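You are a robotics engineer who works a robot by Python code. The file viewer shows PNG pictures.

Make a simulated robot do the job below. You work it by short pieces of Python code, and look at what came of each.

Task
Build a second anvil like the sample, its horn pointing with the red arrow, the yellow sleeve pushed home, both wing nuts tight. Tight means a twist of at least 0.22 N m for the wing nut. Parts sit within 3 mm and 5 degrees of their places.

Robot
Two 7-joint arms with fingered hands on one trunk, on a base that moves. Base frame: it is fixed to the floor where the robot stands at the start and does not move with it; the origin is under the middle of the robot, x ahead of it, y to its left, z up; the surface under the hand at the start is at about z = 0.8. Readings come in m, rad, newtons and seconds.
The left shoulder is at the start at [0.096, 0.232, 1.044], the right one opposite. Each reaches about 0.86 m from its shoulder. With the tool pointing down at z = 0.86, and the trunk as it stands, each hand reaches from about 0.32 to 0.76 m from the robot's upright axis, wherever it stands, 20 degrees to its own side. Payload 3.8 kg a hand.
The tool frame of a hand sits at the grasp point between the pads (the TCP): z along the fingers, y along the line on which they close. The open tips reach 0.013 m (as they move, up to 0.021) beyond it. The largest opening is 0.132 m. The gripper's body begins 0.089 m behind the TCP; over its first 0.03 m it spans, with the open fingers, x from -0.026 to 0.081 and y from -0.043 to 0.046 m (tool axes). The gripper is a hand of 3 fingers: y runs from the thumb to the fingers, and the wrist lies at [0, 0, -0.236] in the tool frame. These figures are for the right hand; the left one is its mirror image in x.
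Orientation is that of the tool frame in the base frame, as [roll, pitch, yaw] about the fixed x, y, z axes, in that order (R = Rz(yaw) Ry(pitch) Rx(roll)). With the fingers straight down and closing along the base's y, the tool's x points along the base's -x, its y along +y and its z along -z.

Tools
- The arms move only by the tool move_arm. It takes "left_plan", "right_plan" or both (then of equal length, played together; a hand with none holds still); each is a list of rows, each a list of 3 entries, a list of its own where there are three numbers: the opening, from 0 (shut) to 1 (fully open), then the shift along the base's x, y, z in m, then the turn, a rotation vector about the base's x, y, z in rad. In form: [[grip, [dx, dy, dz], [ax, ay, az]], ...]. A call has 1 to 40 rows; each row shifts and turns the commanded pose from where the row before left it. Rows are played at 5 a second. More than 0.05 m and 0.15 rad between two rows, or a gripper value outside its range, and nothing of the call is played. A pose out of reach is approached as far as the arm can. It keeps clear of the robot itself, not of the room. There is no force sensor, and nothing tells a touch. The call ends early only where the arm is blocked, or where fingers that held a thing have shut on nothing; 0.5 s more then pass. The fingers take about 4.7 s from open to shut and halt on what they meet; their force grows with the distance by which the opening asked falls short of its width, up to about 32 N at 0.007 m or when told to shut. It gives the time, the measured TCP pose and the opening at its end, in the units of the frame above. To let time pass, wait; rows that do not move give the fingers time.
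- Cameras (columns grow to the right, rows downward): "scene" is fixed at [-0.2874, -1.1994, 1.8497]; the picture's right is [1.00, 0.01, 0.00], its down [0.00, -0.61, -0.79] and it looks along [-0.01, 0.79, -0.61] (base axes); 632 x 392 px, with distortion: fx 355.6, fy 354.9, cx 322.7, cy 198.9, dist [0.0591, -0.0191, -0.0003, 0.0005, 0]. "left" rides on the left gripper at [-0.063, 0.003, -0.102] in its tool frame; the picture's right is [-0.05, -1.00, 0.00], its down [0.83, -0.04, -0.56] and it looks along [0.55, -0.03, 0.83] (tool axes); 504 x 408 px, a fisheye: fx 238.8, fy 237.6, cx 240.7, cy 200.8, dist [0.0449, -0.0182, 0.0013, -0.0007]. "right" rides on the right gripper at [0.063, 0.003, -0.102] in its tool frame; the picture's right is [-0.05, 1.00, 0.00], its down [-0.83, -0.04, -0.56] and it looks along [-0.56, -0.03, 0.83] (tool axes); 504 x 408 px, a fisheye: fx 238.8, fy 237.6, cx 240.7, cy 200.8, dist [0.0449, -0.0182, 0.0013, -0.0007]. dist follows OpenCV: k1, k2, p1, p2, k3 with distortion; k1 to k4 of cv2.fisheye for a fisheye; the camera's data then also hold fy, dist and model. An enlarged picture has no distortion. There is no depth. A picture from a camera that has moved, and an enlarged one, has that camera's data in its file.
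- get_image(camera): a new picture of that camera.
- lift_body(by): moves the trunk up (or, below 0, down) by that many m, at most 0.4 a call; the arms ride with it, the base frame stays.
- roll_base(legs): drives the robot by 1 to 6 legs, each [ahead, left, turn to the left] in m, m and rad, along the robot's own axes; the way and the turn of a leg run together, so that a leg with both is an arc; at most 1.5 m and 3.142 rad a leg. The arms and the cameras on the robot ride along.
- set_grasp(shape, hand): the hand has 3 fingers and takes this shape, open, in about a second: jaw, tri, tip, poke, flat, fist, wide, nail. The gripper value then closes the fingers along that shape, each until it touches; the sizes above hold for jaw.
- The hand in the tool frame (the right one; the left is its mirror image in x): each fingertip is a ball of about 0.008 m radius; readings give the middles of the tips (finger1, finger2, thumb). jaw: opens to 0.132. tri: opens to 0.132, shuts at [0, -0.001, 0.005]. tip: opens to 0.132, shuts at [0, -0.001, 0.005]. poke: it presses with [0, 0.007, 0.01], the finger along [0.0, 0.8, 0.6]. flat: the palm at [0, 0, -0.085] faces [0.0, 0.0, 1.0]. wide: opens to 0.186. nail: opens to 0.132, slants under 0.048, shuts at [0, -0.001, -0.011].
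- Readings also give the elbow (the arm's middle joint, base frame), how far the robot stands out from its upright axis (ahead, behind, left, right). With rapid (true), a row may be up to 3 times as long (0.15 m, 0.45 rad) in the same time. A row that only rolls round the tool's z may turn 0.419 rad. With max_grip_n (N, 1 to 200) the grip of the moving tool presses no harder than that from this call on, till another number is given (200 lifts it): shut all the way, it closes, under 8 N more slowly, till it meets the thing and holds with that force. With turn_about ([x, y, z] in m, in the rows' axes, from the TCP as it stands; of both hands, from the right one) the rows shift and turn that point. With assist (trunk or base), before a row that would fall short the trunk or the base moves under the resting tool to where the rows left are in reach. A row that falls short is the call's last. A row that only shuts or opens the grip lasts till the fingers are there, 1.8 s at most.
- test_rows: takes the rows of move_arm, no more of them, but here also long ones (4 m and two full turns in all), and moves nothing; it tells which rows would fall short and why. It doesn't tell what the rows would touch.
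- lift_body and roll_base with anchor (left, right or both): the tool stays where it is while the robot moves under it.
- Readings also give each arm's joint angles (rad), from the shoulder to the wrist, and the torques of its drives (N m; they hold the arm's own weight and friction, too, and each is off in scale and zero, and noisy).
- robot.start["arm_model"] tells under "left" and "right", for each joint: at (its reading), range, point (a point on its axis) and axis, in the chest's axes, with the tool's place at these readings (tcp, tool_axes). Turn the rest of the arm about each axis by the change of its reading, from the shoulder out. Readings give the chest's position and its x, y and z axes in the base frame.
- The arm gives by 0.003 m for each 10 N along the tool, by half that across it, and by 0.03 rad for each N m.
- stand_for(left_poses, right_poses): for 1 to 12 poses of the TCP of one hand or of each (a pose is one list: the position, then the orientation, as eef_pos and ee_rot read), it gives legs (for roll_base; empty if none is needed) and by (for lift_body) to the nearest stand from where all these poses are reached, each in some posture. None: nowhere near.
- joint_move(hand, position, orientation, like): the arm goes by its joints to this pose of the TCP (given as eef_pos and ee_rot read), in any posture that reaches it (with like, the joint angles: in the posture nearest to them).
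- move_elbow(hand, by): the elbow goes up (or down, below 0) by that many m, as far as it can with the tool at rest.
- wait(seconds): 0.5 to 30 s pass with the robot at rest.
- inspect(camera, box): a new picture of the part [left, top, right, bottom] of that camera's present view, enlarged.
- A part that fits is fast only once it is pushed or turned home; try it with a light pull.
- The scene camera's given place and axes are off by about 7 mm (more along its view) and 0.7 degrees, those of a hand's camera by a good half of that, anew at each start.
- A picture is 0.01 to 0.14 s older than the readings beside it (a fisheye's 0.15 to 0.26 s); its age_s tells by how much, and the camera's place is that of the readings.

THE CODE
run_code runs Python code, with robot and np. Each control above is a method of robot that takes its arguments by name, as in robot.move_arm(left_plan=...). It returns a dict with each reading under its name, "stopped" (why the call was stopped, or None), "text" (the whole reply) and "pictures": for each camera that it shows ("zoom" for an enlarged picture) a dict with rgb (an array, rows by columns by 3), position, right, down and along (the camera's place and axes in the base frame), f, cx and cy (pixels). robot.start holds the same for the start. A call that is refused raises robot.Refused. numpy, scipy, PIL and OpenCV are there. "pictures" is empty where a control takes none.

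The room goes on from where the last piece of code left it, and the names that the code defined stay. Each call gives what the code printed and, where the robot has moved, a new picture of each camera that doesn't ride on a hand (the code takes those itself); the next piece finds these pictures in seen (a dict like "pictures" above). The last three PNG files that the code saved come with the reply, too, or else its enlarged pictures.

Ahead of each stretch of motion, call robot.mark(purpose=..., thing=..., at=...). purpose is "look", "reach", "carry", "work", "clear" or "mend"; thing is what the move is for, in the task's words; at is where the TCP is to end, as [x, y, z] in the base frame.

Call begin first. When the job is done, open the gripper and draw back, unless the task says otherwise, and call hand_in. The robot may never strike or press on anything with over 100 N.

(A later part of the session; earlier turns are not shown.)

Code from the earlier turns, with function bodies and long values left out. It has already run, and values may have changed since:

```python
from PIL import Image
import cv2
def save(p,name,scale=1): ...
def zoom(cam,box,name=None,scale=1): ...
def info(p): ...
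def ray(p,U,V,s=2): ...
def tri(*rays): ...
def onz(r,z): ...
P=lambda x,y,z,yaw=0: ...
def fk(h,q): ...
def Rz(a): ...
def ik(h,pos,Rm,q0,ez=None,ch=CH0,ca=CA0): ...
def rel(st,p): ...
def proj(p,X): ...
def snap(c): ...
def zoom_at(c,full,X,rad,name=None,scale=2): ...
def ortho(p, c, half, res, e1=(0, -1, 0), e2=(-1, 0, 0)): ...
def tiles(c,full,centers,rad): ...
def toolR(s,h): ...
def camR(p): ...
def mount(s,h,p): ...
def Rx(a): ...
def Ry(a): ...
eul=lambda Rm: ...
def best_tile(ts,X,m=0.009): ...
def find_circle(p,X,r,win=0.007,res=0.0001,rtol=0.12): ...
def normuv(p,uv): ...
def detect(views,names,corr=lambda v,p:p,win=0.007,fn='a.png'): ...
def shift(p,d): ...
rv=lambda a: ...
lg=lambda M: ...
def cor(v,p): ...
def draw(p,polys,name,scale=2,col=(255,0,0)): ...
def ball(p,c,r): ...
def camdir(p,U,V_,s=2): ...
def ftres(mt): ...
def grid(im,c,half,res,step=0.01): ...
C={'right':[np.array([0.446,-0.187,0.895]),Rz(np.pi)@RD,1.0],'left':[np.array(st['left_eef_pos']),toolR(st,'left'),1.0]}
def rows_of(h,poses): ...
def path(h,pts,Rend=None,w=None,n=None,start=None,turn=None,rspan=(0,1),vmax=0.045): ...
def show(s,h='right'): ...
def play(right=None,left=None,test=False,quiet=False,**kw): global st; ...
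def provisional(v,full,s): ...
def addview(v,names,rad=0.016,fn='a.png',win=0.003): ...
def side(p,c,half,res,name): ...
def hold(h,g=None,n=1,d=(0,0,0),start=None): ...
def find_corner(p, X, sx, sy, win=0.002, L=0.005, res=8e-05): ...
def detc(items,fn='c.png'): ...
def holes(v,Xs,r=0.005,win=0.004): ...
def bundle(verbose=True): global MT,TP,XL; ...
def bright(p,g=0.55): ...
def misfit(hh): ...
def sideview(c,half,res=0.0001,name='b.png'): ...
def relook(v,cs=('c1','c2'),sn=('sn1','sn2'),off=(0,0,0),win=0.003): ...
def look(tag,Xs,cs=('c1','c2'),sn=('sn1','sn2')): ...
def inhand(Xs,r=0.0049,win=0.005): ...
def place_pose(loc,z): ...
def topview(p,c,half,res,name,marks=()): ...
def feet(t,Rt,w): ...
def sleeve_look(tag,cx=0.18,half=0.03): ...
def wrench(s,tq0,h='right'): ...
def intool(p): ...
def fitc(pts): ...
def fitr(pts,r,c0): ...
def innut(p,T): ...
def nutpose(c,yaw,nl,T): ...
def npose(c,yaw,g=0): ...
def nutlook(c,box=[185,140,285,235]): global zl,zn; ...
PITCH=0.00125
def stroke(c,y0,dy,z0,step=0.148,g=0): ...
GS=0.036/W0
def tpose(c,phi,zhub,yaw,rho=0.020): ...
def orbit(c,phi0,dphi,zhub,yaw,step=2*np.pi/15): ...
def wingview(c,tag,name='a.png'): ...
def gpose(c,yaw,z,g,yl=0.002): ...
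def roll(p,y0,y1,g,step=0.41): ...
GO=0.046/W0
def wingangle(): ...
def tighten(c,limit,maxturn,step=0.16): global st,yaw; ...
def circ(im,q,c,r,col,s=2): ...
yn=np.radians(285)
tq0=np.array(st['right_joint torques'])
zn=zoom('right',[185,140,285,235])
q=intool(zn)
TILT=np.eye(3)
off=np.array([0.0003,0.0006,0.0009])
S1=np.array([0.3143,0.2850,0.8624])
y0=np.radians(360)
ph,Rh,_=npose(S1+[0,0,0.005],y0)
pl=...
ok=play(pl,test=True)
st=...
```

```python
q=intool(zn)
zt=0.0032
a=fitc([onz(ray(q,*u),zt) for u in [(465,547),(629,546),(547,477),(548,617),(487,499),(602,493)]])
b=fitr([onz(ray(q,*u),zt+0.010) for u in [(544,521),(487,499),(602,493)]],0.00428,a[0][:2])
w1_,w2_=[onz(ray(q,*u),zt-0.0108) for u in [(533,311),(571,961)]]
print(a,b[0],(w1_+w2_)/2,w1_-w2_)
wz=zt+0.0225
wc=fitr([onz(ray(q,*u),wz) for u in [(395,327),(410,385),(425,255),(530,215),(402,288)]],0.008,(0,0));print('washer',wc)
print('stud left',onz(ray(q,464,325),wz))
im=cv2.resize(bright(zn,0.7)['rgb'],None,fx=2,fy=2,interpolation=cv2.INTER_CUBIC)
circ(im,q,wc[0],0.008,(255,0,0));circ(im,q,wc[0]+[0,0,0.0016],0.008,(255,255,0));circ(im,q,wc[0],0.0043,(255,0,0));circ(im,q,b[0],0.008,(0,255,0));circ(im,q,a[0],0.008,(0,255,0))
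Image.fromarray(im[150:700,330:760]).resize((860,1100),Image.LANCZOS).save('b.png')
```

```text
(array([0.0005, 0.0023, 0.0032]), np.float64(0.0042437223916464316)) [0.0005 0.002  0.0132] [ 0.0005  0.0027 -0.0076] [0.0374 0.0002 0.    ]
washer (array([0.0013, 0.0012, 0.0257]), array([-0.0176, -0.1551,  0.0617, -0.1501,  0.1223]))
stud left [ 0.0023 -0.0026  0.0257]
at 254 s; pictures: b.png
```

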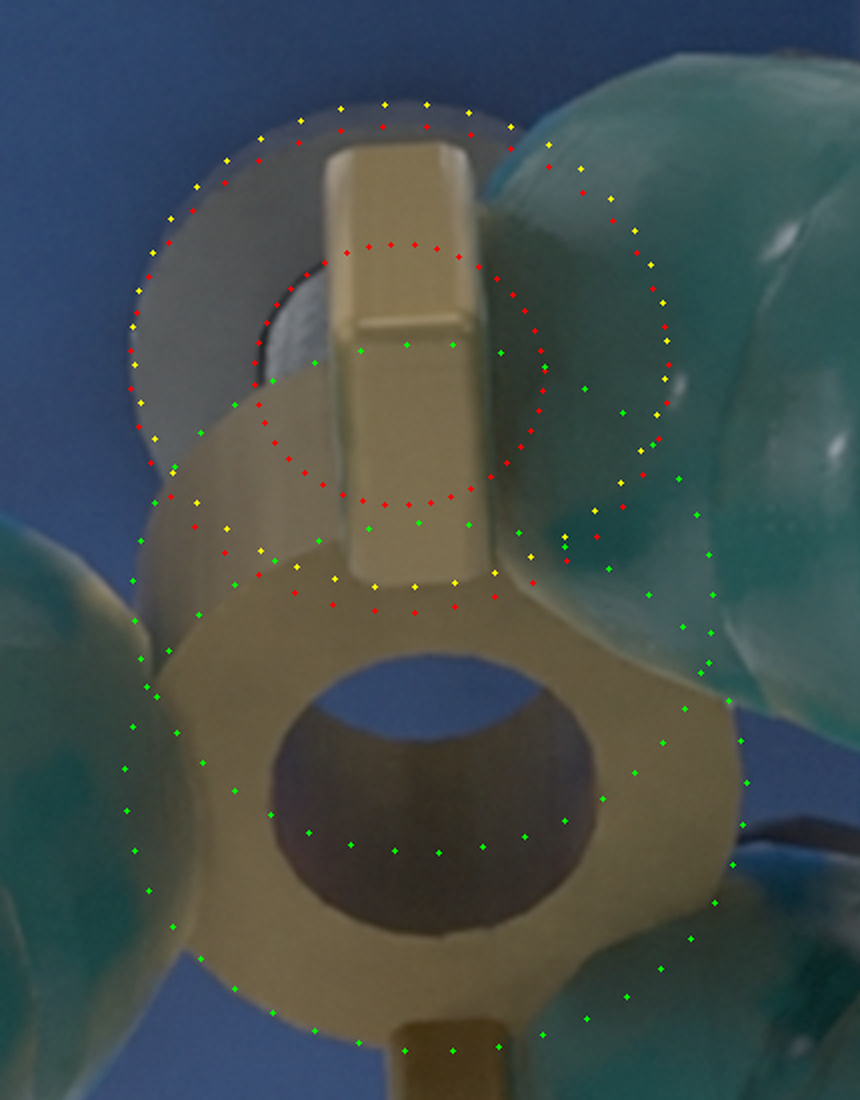

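```python
nb=np.array([0.0003,0.0020,0.0135])
c1_=C['right'][0]+C['right'][1]@nb+off+np.array([-0.0012,-0.0006,-0.005]);print(c1_)
TILT=Rx(-0.028)
tq0=np.array(st['right_joint torques'])
pl=[npose(c1_+[0,0,z],y0) for z in (0.0035,0.002,0.0008,-0.0002,-0.0012)]
play(pl)
st=robot.wait(seconds=0.5);show(st);print(wrench(st,tq0))
nutlook(S1)
```

```text
[0.3128 0.2847 0.8629]
t 255.6 stopped None right pos [0.3139, 0.2828, 0.8746] err [0.0011 0.0011 0.0004] rerr [-0.0004  0.001  -0.0004] w 0.007
   tips [[0.0119, 0.0115, 0.0049], [-0.012, 0.0112, 0.0052], [-0.0001, -0.013, 0.0046]] q [1.613, 0.618, -1.138, 1.843, -1.744, 1.655, -2.705] tq [12.28, 4.3, 8.72, 0.88, 0.14, -0.02, -0.04] elb [0.4118, -0.003, 1.078]
    ["right joints allow a turn about the tool's z of: [5.76, -0.175]"]
t 256.1 stopped None right pos [0.3139, 0.2827, 0.8746] err [0.0011 0.001  0.0004] rerr [-0.0004  0.001  -0.0004] w 0.007
   tips [[0.0119, 0.0115, 0.0049], [-0.012, 0.0112, 0.0052], [-0.0001, -0.013, 0.0046]] q [1.613, 0.618, -1.138, 1.843, -1.744, 1.655, -2.705] tq [12.39, 4.84, 8.79, 1.4, 0.31, 0.09, -0.01] elb [0.4118, -0.003, 1.078]
[-0.914  -0.9281 -1.2878]
at 256 s; pictures: scene, b.png, c.png
```

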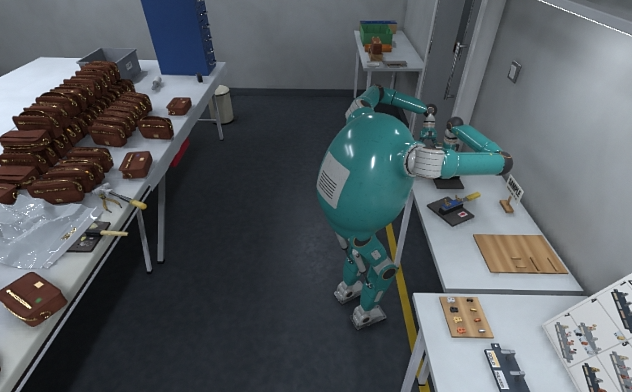

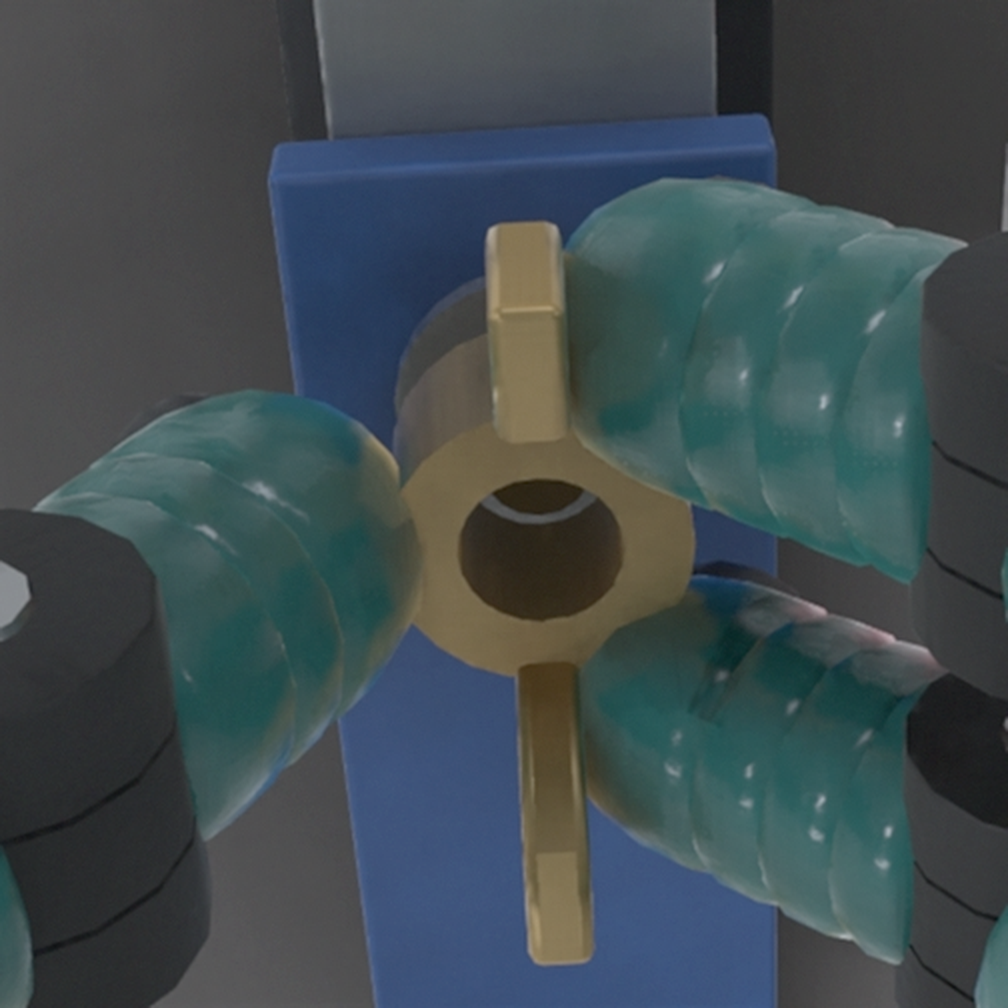

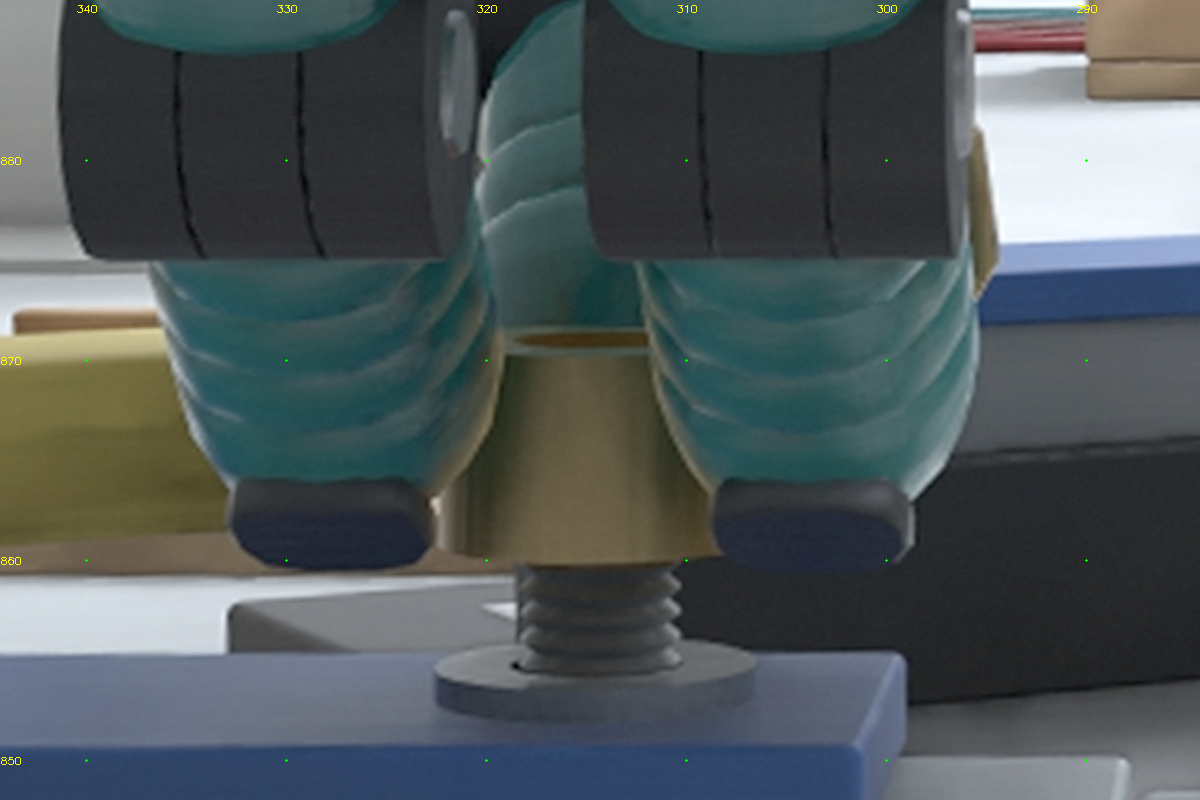

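```python
robot.mark(purpose="work",thing="second wing nut",at=[0.3139,0.2848,0.87])
pl=[npose(c1_+[0,0,-0.0024],y0)]+stroke(c1_,y0,-np.pi,-0.0024)
if play(pl,test=True):
    play(pl)
    st=robot.wait(seconds=0.5);show(st);print(wrench(st,tq0))
    nutlook(S1)
```

```text
every row is in reach
right fingertips at the last pose, as now bent (base frame): [[0.325, 0.276, 0.869], [0.301, 0.276, 0.869], [0.313, 0.3, 0.869]]
t 261.2 stopped None right pos [0.3129, 0.2867, 0.874] err [0.0007 0.0002 0.0016] rerr [-0.0006 -0.004  -0.002 ] w 0.0075
   tips [[0.0119, 0.0115, 0.0049], [-0.012, 0.0112, 0.0052], [-0.0001, -0.013, 0.0046]] q [1.63, 0.565, -1.136, 1.777, -1.733, 1.714, 0.428] tq [11.91, 2.92, 8.55, 1.56, 0.68, -0.15, 0.08] elb [0.4102, 0.0152, 1.0813]
    ["right joints allow a turn about the tool's z of: [2.618, -3.316]"]
t 261.7 stopped None right pos [0.3129, 0.2867, 0.8742] err [0.0007 0.0002 0.0018] rerr [-0.0006 -0.002  -0.002 ] w 0.0062
   tips [[0.0115, 0.0104, 0.005], [-0.012, 0.0112, 0.0052], [-0.0001, -0.013, 0.0046]] q [1.63, 0.565, -1.136, 1.777, -1.733, 1.716, 0.428] tq [12.13, 3.15, 8.34, 1.66, 0.77, -0.18, 0.04] elb [0.4102, 0.0152, 1.0813]
[-3.1734 -0.7172 -2.3544]
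at 262 s; pictures: scene, b.png, c.png
```

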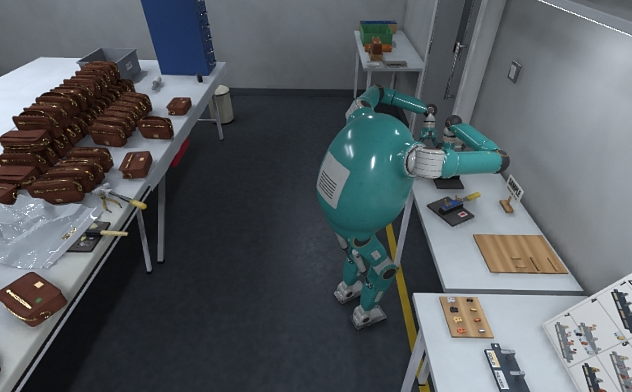

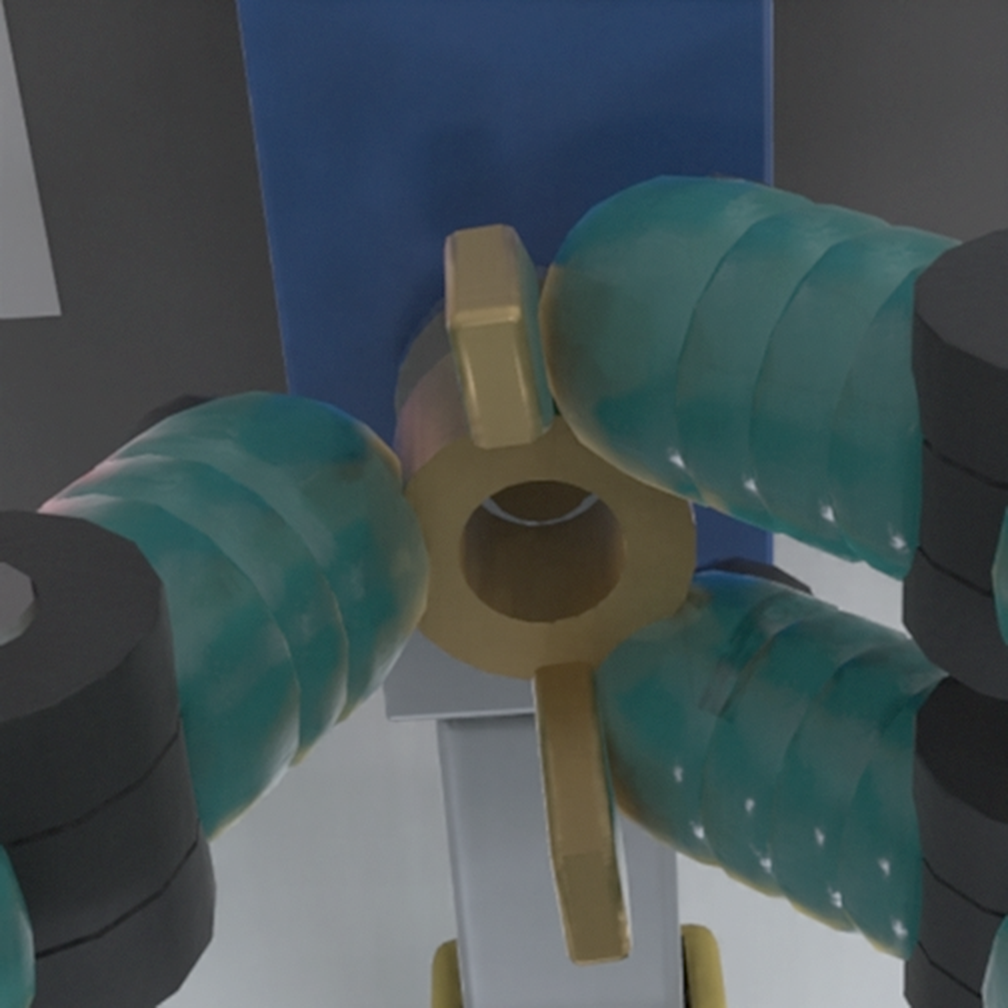

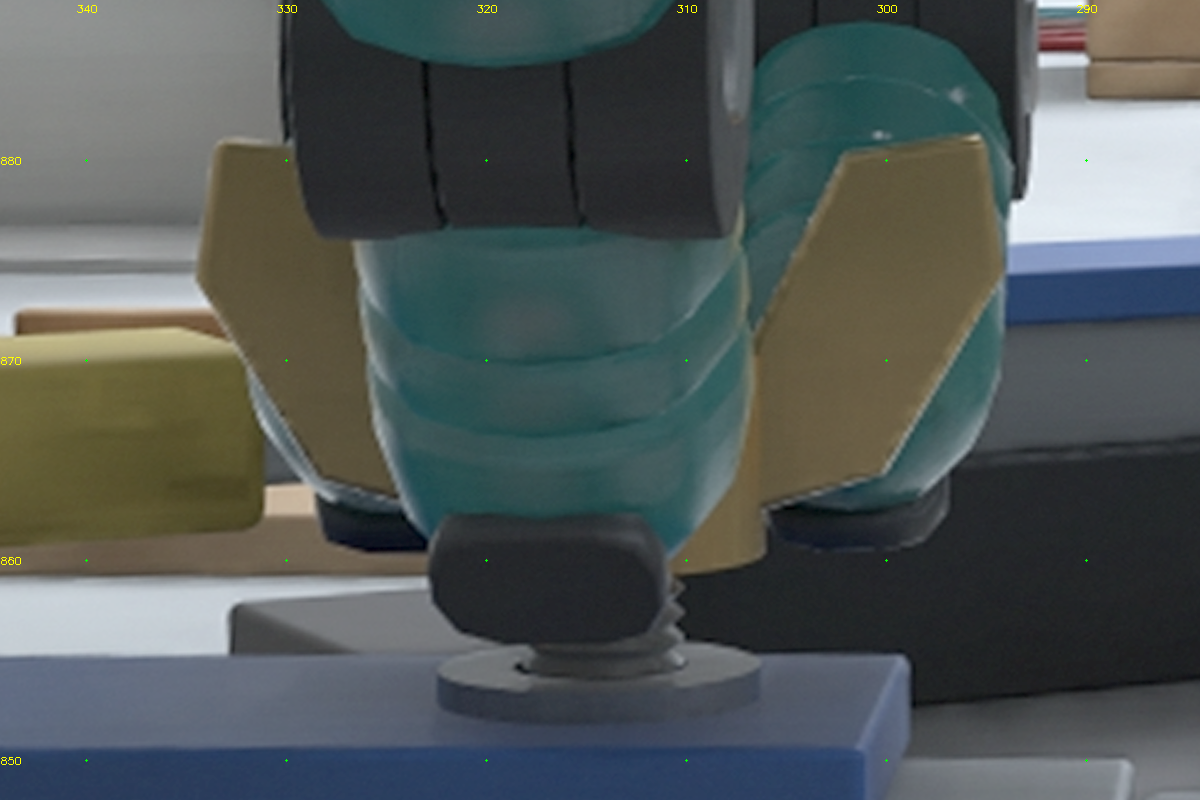

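```python
c1_=c1_+[0.0005,0,0]
y1=y0-np.pi
pl=stroke(c1_,y1,-2.42,-0.0024-PITCH/2)
if play(pl,test=True):
    play(pl);yaw=y1-2.42
    st=robot.wait(seconds=0.5);show(st);print(wrench(st,tq0))
    nutlook(S1)
```

```text
every row is in reach
right fingertips at the last pose, as now bent (base frame): [[0.3, 0.283, 0.869], [0.317, 0.3, 0.869], [0.324, 0.274, 0.869]]
t 265.4 stopped None right pos [0.3142, 0.2834, 0.8726] err [-0.0006  0.0009  0.0007] rerr [ 0.0014  0.0039 -0.003 ] w 0.0068
   tips [[0.0129, 0.0113, 0.0055], [-0.0116, 0.0121, 0.0046], [-0.0001, -0.013, 0.0046]] q [1.527, 0.572, -1.03, 1.82, -1.799, 1.751, 2.819] tq [12.33, 4.32, 9.42, 1.34, -0.42, -0.16, 0.07] elb [0.405, -0.0012, 1.0565]
    ["right joints allow a turn about the tool's z of: [0.175, -5.76]"]
t 265.9 stopped None right pos [0.3142, 0.2834, 0.8725] err [-0.0006  0.0009  0.0006] rerr [ 0.0025 -0.0005 -0.001 ] w 0.0069
   tips [[0.0129, 0.0113, 0.0055], [-0.0116, 0.0121, 0.0046], [-0.0001, -0.013, 0.0046]] q [1.527, 0.572, -1.03, 1.82, -1.799, 1.751, 2.817] tq [12.96, 4.93, 9.02, 1.12, -0.29, -0.2, 0.01] elb [0.405, -0.0012, 1.0565]
[ 0.7136  1.2048 -1.5059]
at 266 s; pictures: scene, b.png, c.png
```

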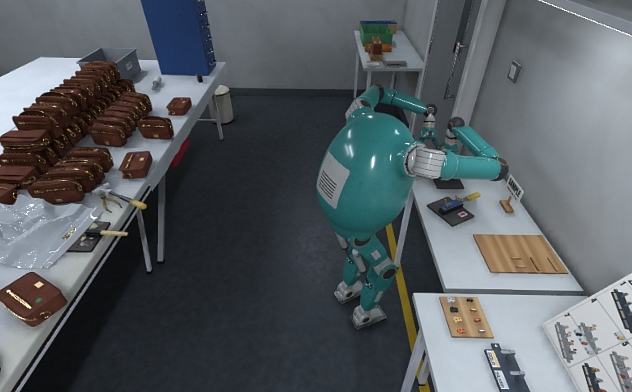

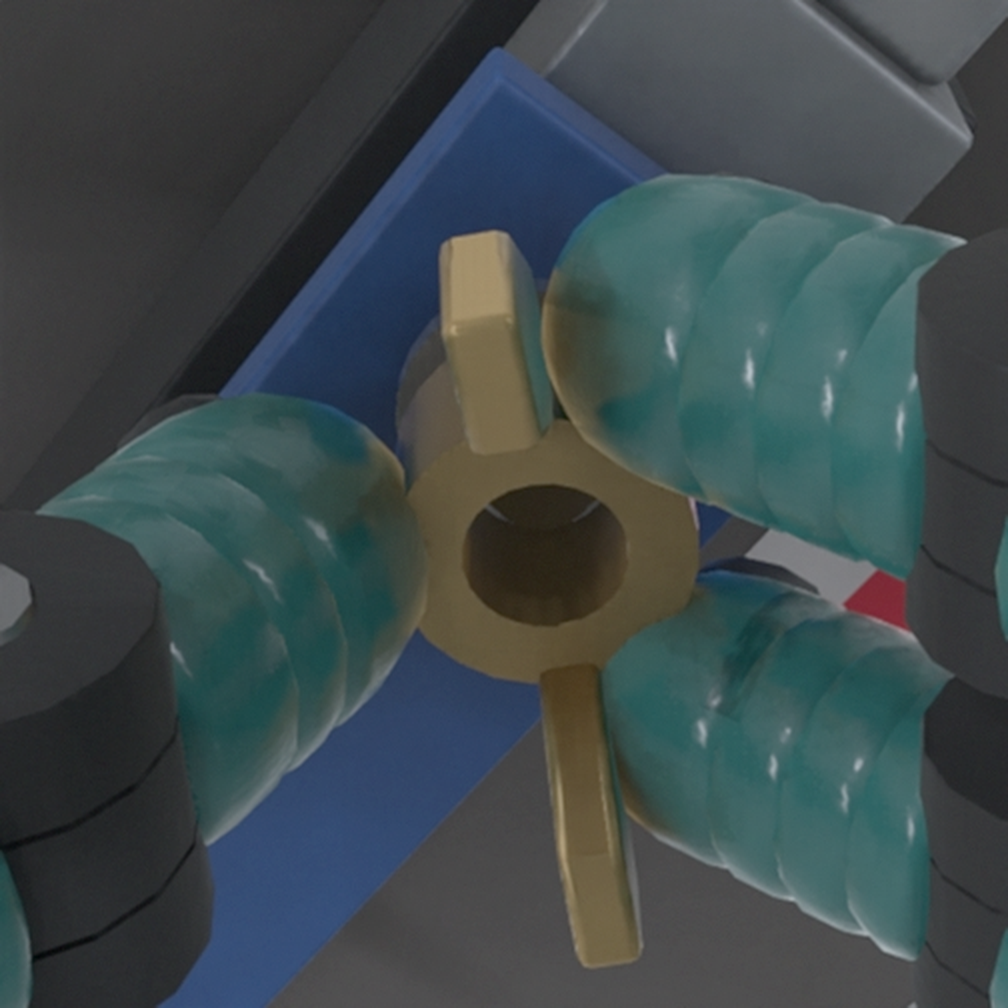

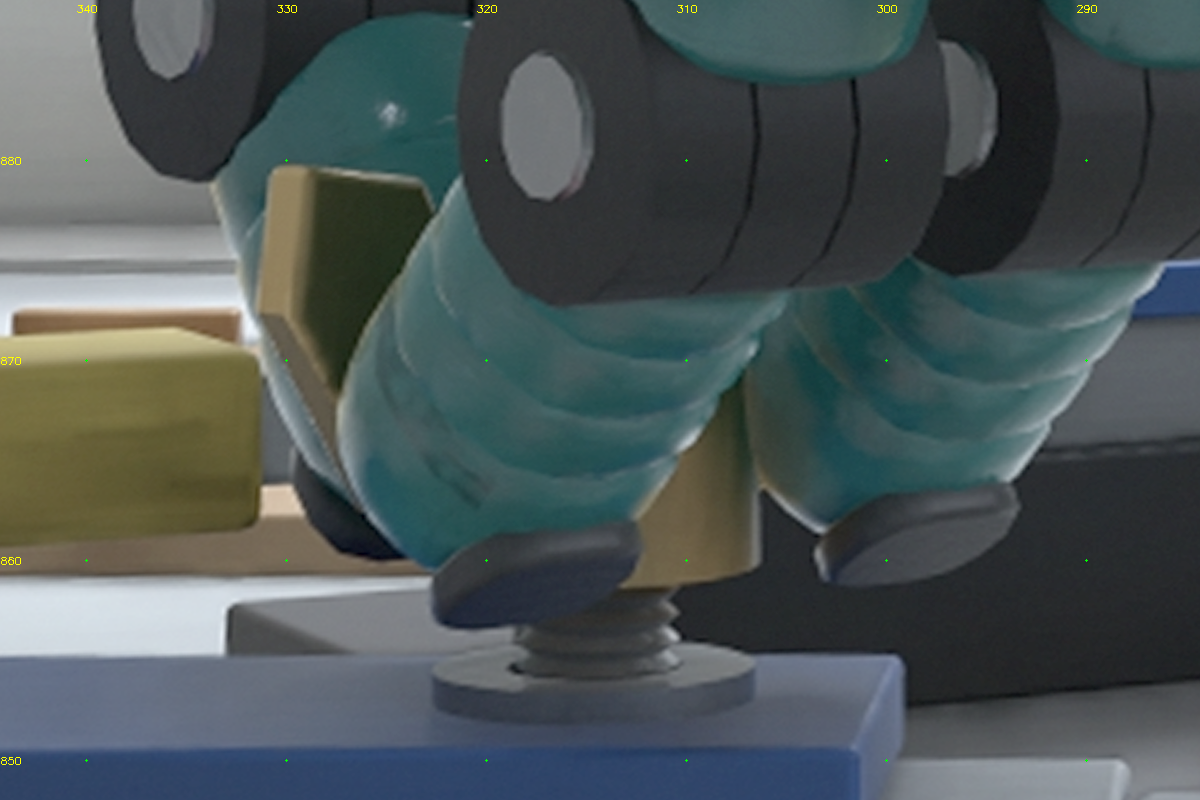

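```python
c=np.array([0.3133,0.2847]);zhub=0.8699
phi=yaw-np.pi/2
pl=hold('right',GS,1)+[tpose(c,phi,zhub,yaw,0.025)]
pl+=[tpose(c,phi-np.radians(25),zhub,yaw,0.021),tpose(c,phi-np.radians(52),zhub,yaw)]
phi-=np.radians(52)
pl+=orbit(c,phi,-2*np.pi,zhub,yaw)
if play(pl,test=True):
    play(pl,max_grip_n=32);phi-=2*np.pi;zhub-=PITCH
    st=robot.wait(seconds=0.5);show(st);print(wrench(st,tq0))
    nutlook(S1,[130,110,300,260])
```

```text
every row is in reach
right fingertips at the last pose, as now bent (base frame): [[0.275, 0.287, 0.874], [0.292, 0.304, 0.874], [0.3, 0.277, 0.875]]
t 271.2 stopped None right pos [0.2918, 0.287, 0.8794] err [0.0012 0.0011 0.0012] rerr [ 0.0024 -0.0019  0.003 ] w 0.0359
   tips [[0.0118, 0.026, 0.0053], [-0.0121, 0.0259, 0.0055], [0.0001, -0.0302, 0.0048]] q [1.555, 0.524, -1.049, 1.85, -1.798, 1.787, 2.902] tq [12.81, 2.72, 9.27, 1.68, 0.58, -0.46, 0.01] elb [0.4018, 0.0147, 1.0579]
    ["right joints allow a turn about the tool's z of: [0.175, -5.934]"]
t 271.7 stopped None right pos [0.2918, 0.2869, 0.8792] err [0.0012 0.001  0.001 ] rerr [ 0.0039 -0.0005  0.003 ] w 0.0353
   tips [[0.0118, 0.026, 0.0053], [-0.0121, 0.0259, 0.0055], [-0.0001, -0.0276, 0.0044]] q [1.555, 0.524, -1.047, 1.848, -1.796, 1.787, 2.902] tq [12.54, 3.76, 10.03, 1.94, 0.18, -0.79, 0.03] elb [0.4026, 0.0129, 1.059]
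[-2.2785  2.4673 -0.3054]
at 272 s; pictures: scene, b.png, c.png
```

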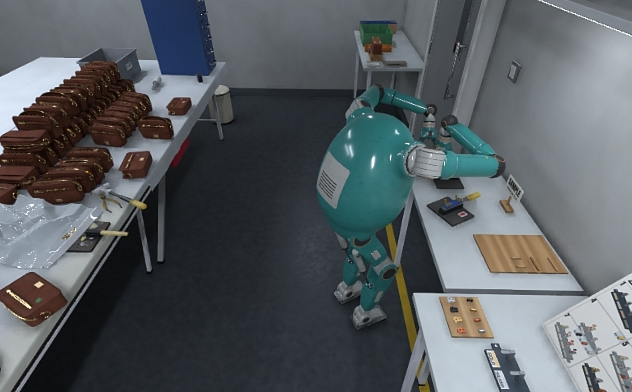

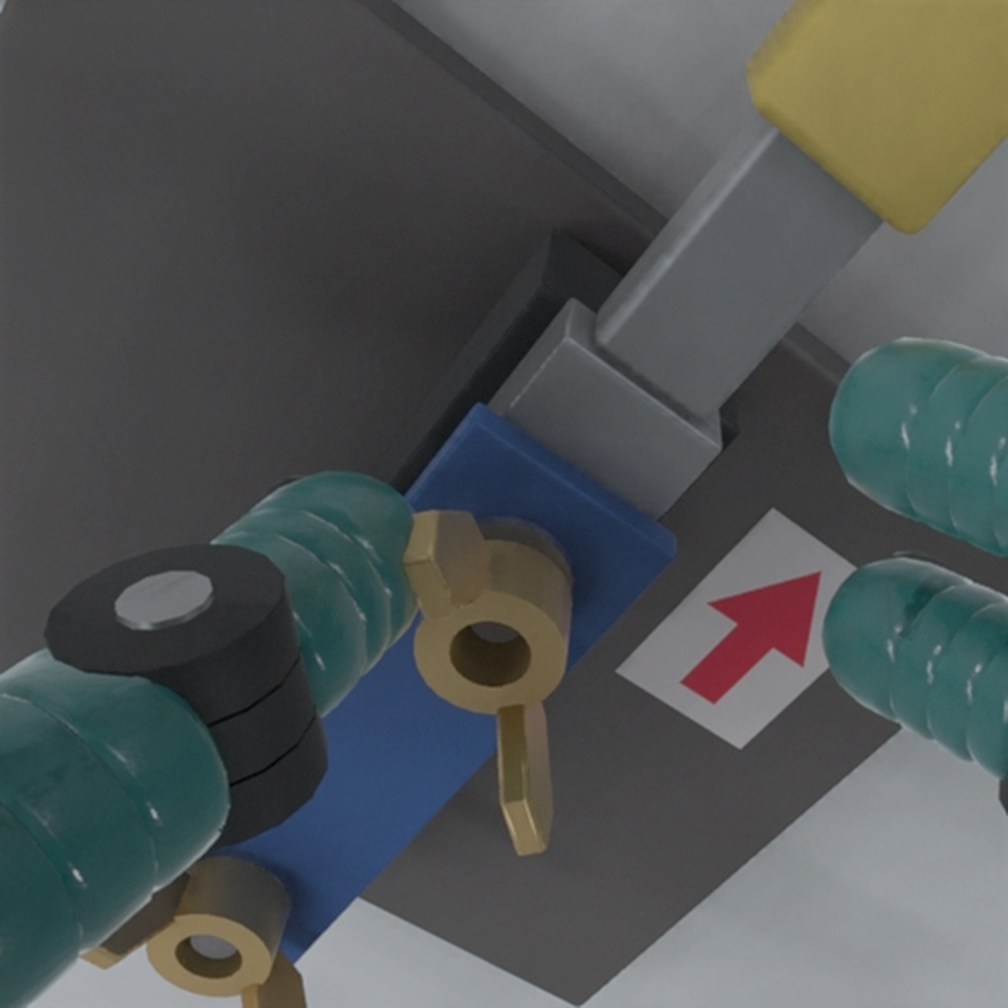

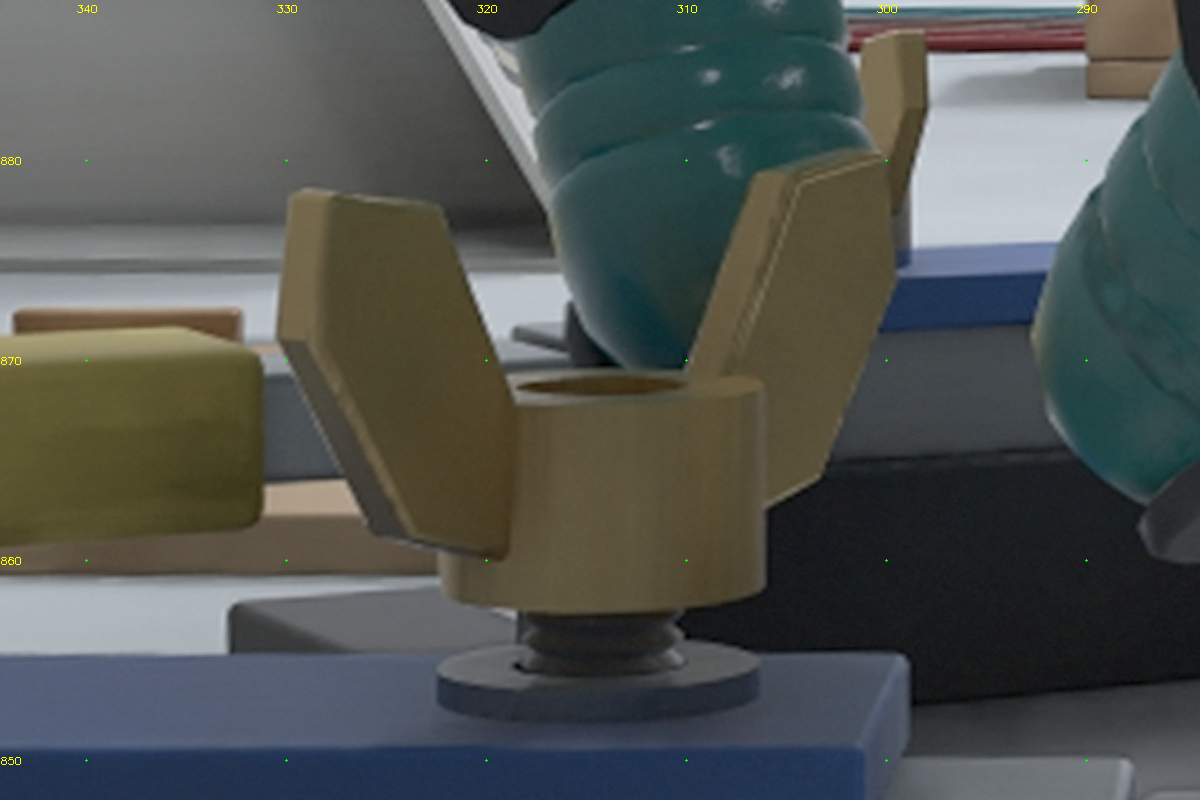

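```python
dphi=-2.6*2*np.pi
pl=orbit(c,phi,dphi,zhub,yaw);print(len(pl))
if play(pl,test=True):
    play(pl);phi+=dphi;zhub+=PITCH*dphi/2/np.pi
    st=robot.wait(seconds=0.5);show(st);print(wrench(st,tq0))
    nutlook(S1,[100,110,300,280]);print(np.degrees(phi)%360,zhub)
```

```text
39
every row is in reach
right fingertips at the last pose, as now bent (base frame): [[0.283, 0.331, 0.869], [0.301, 0.347, 0.87], [0.328, 0.299, 0.87]]
t 280.0 stopped None right pos [0.3104, 0.3196, 0.8764] err [0.0015 0.0003 0.0015] rerr [ 0.0018 -0.0011 -0.001 ] w 0.0347
   tips [[0.0118, 0.026, 0.0053], [-0.0121, 0.0259, 0.0055], [0.0, -0.0266, 0.0043]] q [1.595, 0.463, -1.063, 1.679, -1.813, 1.756, 2.808] tq [12.91, 5.62, 8.32, 1.02, -0.23, 0.69, -0.04] elb [0.3924, 0.0389, 1.0636]
    ["right joints allow a turn about the tool's z of: [0.175, -5.76]"]
t 280.5 stopped None right pos [0.3104, 0.3196, 0.8763] err [0.0015 0.0003 0.0014] rerr [ 0.0009 -0.0019 -0.001 ] w 0.0353
   tips [[0.0118, 0.026, 0.0053], [-0.0121, 0.0259, 0.0055], [-0.0001, -0.0281, 0.0043]] q [1.595, 0.461, -1.063, 1.679, -1.813, 1.758, 2.808] tq [13.05, 5.28, 8.33, 1.16, -0.17, 0.62, -0.02] elb [0.3924, 0.0389, 1.0636]
[ 1.3998 -2.1853 -0.5851]
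43.344213578340714 0.8654000000000001
at 281 s; pictures: scene, b.png, c.png
```

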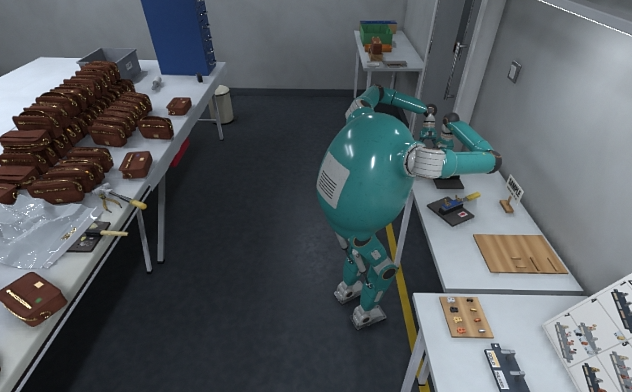

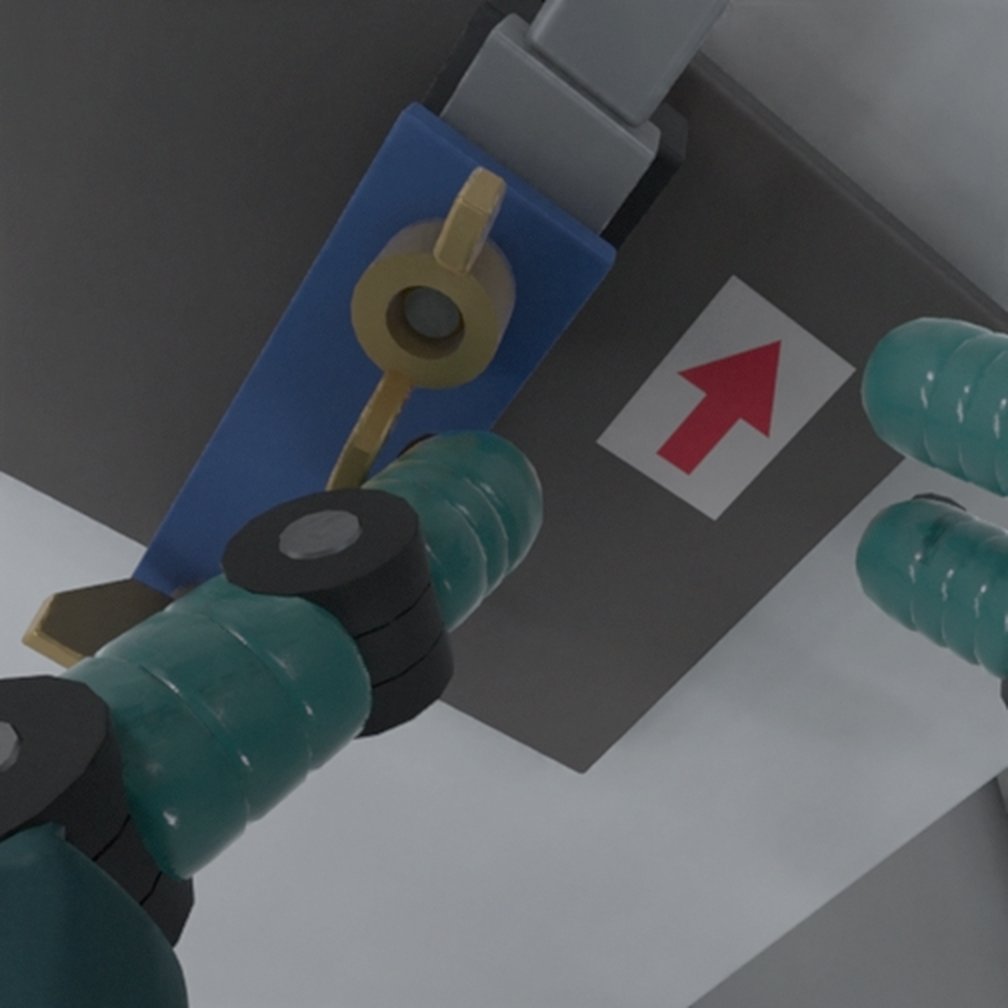

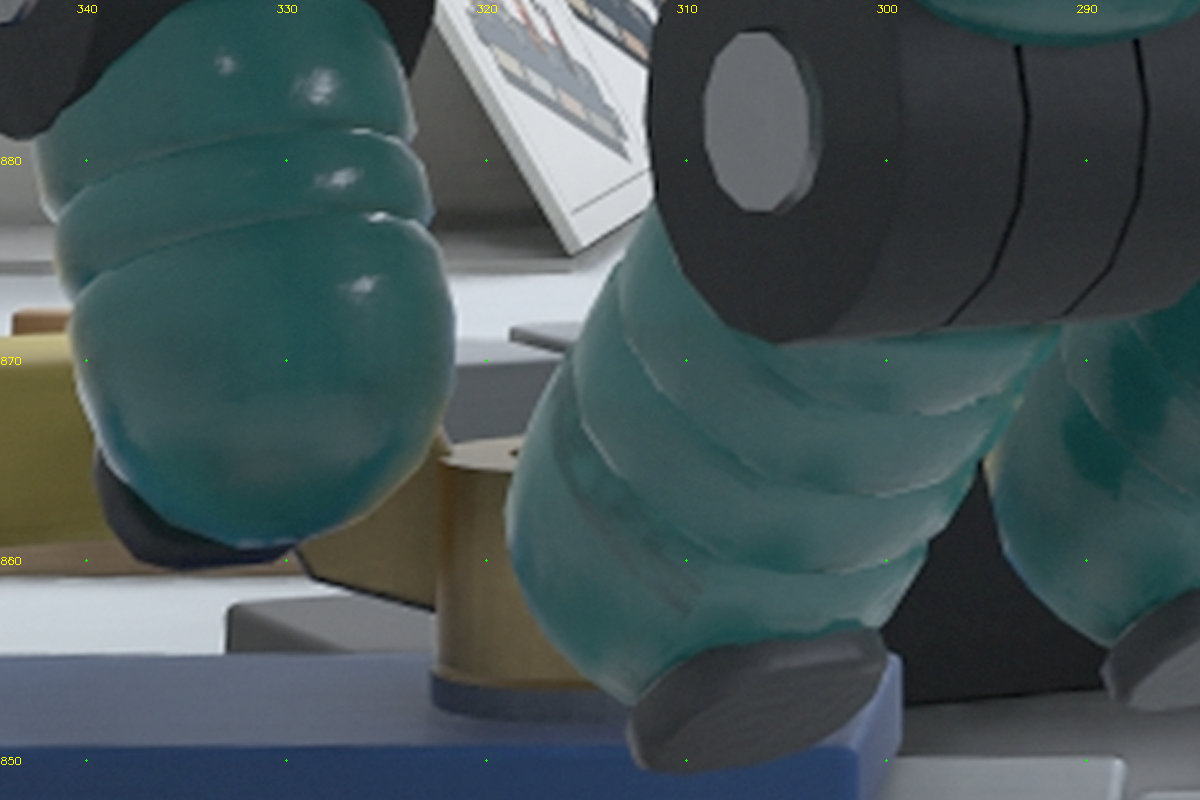

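```python
sideview((0.3803,0.285,0.859),(0.012,0.009),0.00002,'a.png')
sideview((0.3143,0.285,0.859),(0.012,0.009),0.00002,'b.png')
wingview(c,'R40','c.png')
```

```text
at 281 s; pictures: a.png, b.png, c.png
```

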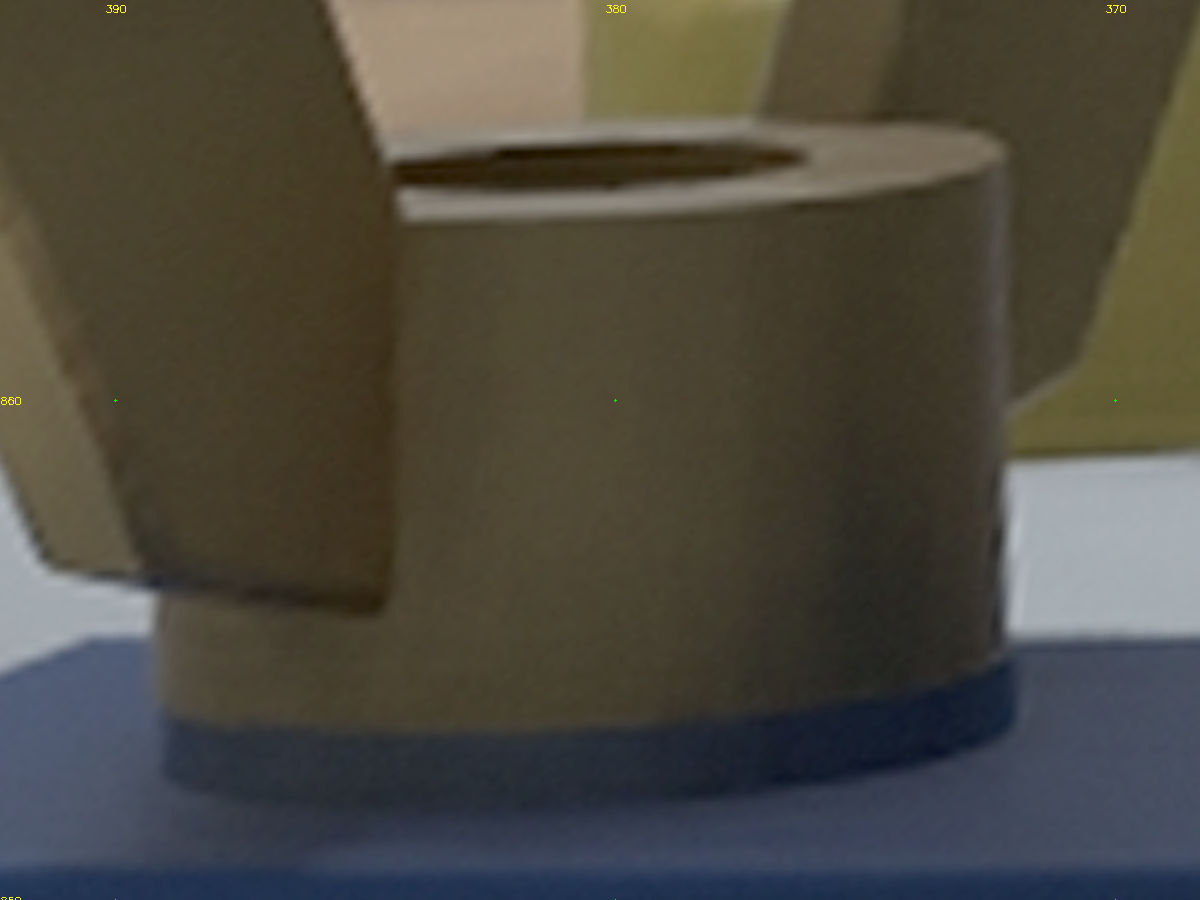

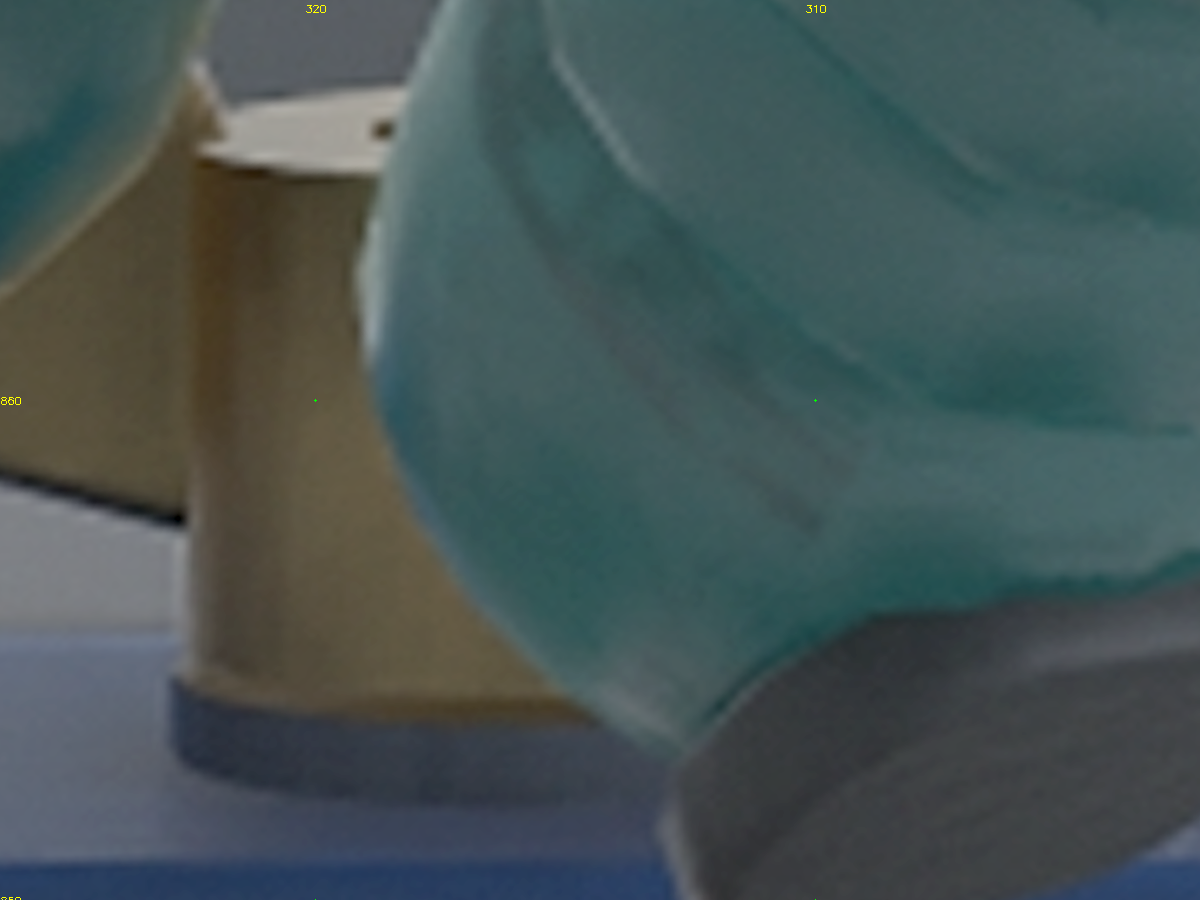

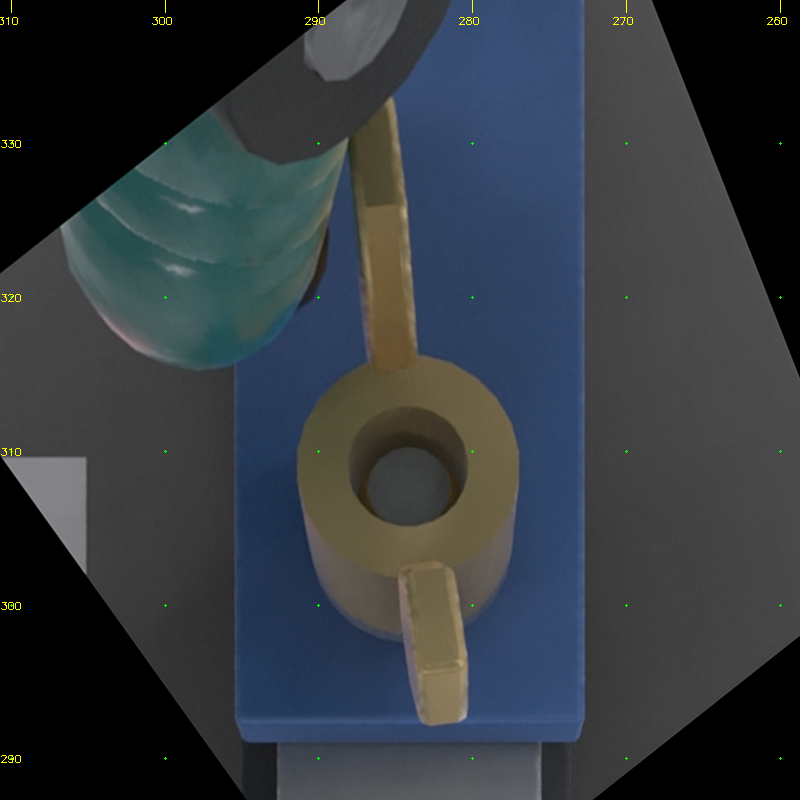

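```python
dphi=-np.radians(110)
pl=orbit(c,phi,dphi,zhub,yaw)
c=np.array([0.3134,0.2846])
ZR=0.877
gp=gpose(c,yaw,ZR,GO,0.0)
pl+=[((pl[-1][0]+gp[0])/2,gp[1],(GS+GO)/2),gp,gp]
yg=np.radians(259)
pl+=roll(gp[0],yaw,yg,GO)
print(len(pl))
if play(pl,test=True):
    play(pl);phi+=dphi;zhub+=PITCH*dphi/2/np.pi;yaw=yg
    st=robot.wait(seconds=0.5);show(st);print(wrench(st,tq0))
    wingview(c,'R41','a.png');print(TP['R41'][0])
    nutlook(S1,[150,110,320,260])
```

```text
18
every row is in reach
right fingertips at the last pose, as now bent (base frame): [[0.342, 0.291, 0.87], [0.338, 0.268, 0.871], [0.287, 0.29, 0.872]]
t 284.6 stopped None right pos [0.3138, 0.2845, 0.8757] err [ 0.0002  0.0004 -0.0002] rerr [0.0015 0.0024 0.0042] w 0.0447
   tips [[0.0123, 0.0294, 0.006], [-0.0122, 0.0311, 0.0057], [0.0001, -0.033, 0.0047]] q [1.696, 0.628, -1.23, 1.813, -1.676, 1.595, -0.942] tq [13.32, 6.12, 9.85, 0.95, 0.03, -0.14, -0.01] elb [0.4143, 0.0008, 1.1103]
    ["right joints allow a turn about the tool's z of: [4.014, -1.92]"]
t 285.1 stopped None right pos [0.3138, 0.2844, 0.8757] err [ 0.0002  0.0003 -0.0002] rerr [0.0021 0.0002 0.0012] w 0.0447
   tips [[0.0123, 0.0294, 0.006], [-0.0122, 0.0311, 0.0057], [0.0001, -0.033, 0.0047]] q [1.696, 0.628, -1.229, 1.813, -1.676, 1.595, -0.939] tq [12.69, 5.48, 9.8, 0.99, -0.06, -0.06, 0.04] elb [0.4143, 0.0008, 1.1103]
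[ 0.3127  0.2646 -0.1844]
[0.3139 0.2845 0.8759]
at 285 s; pictures: scene, a.png, b.png, c.png
```

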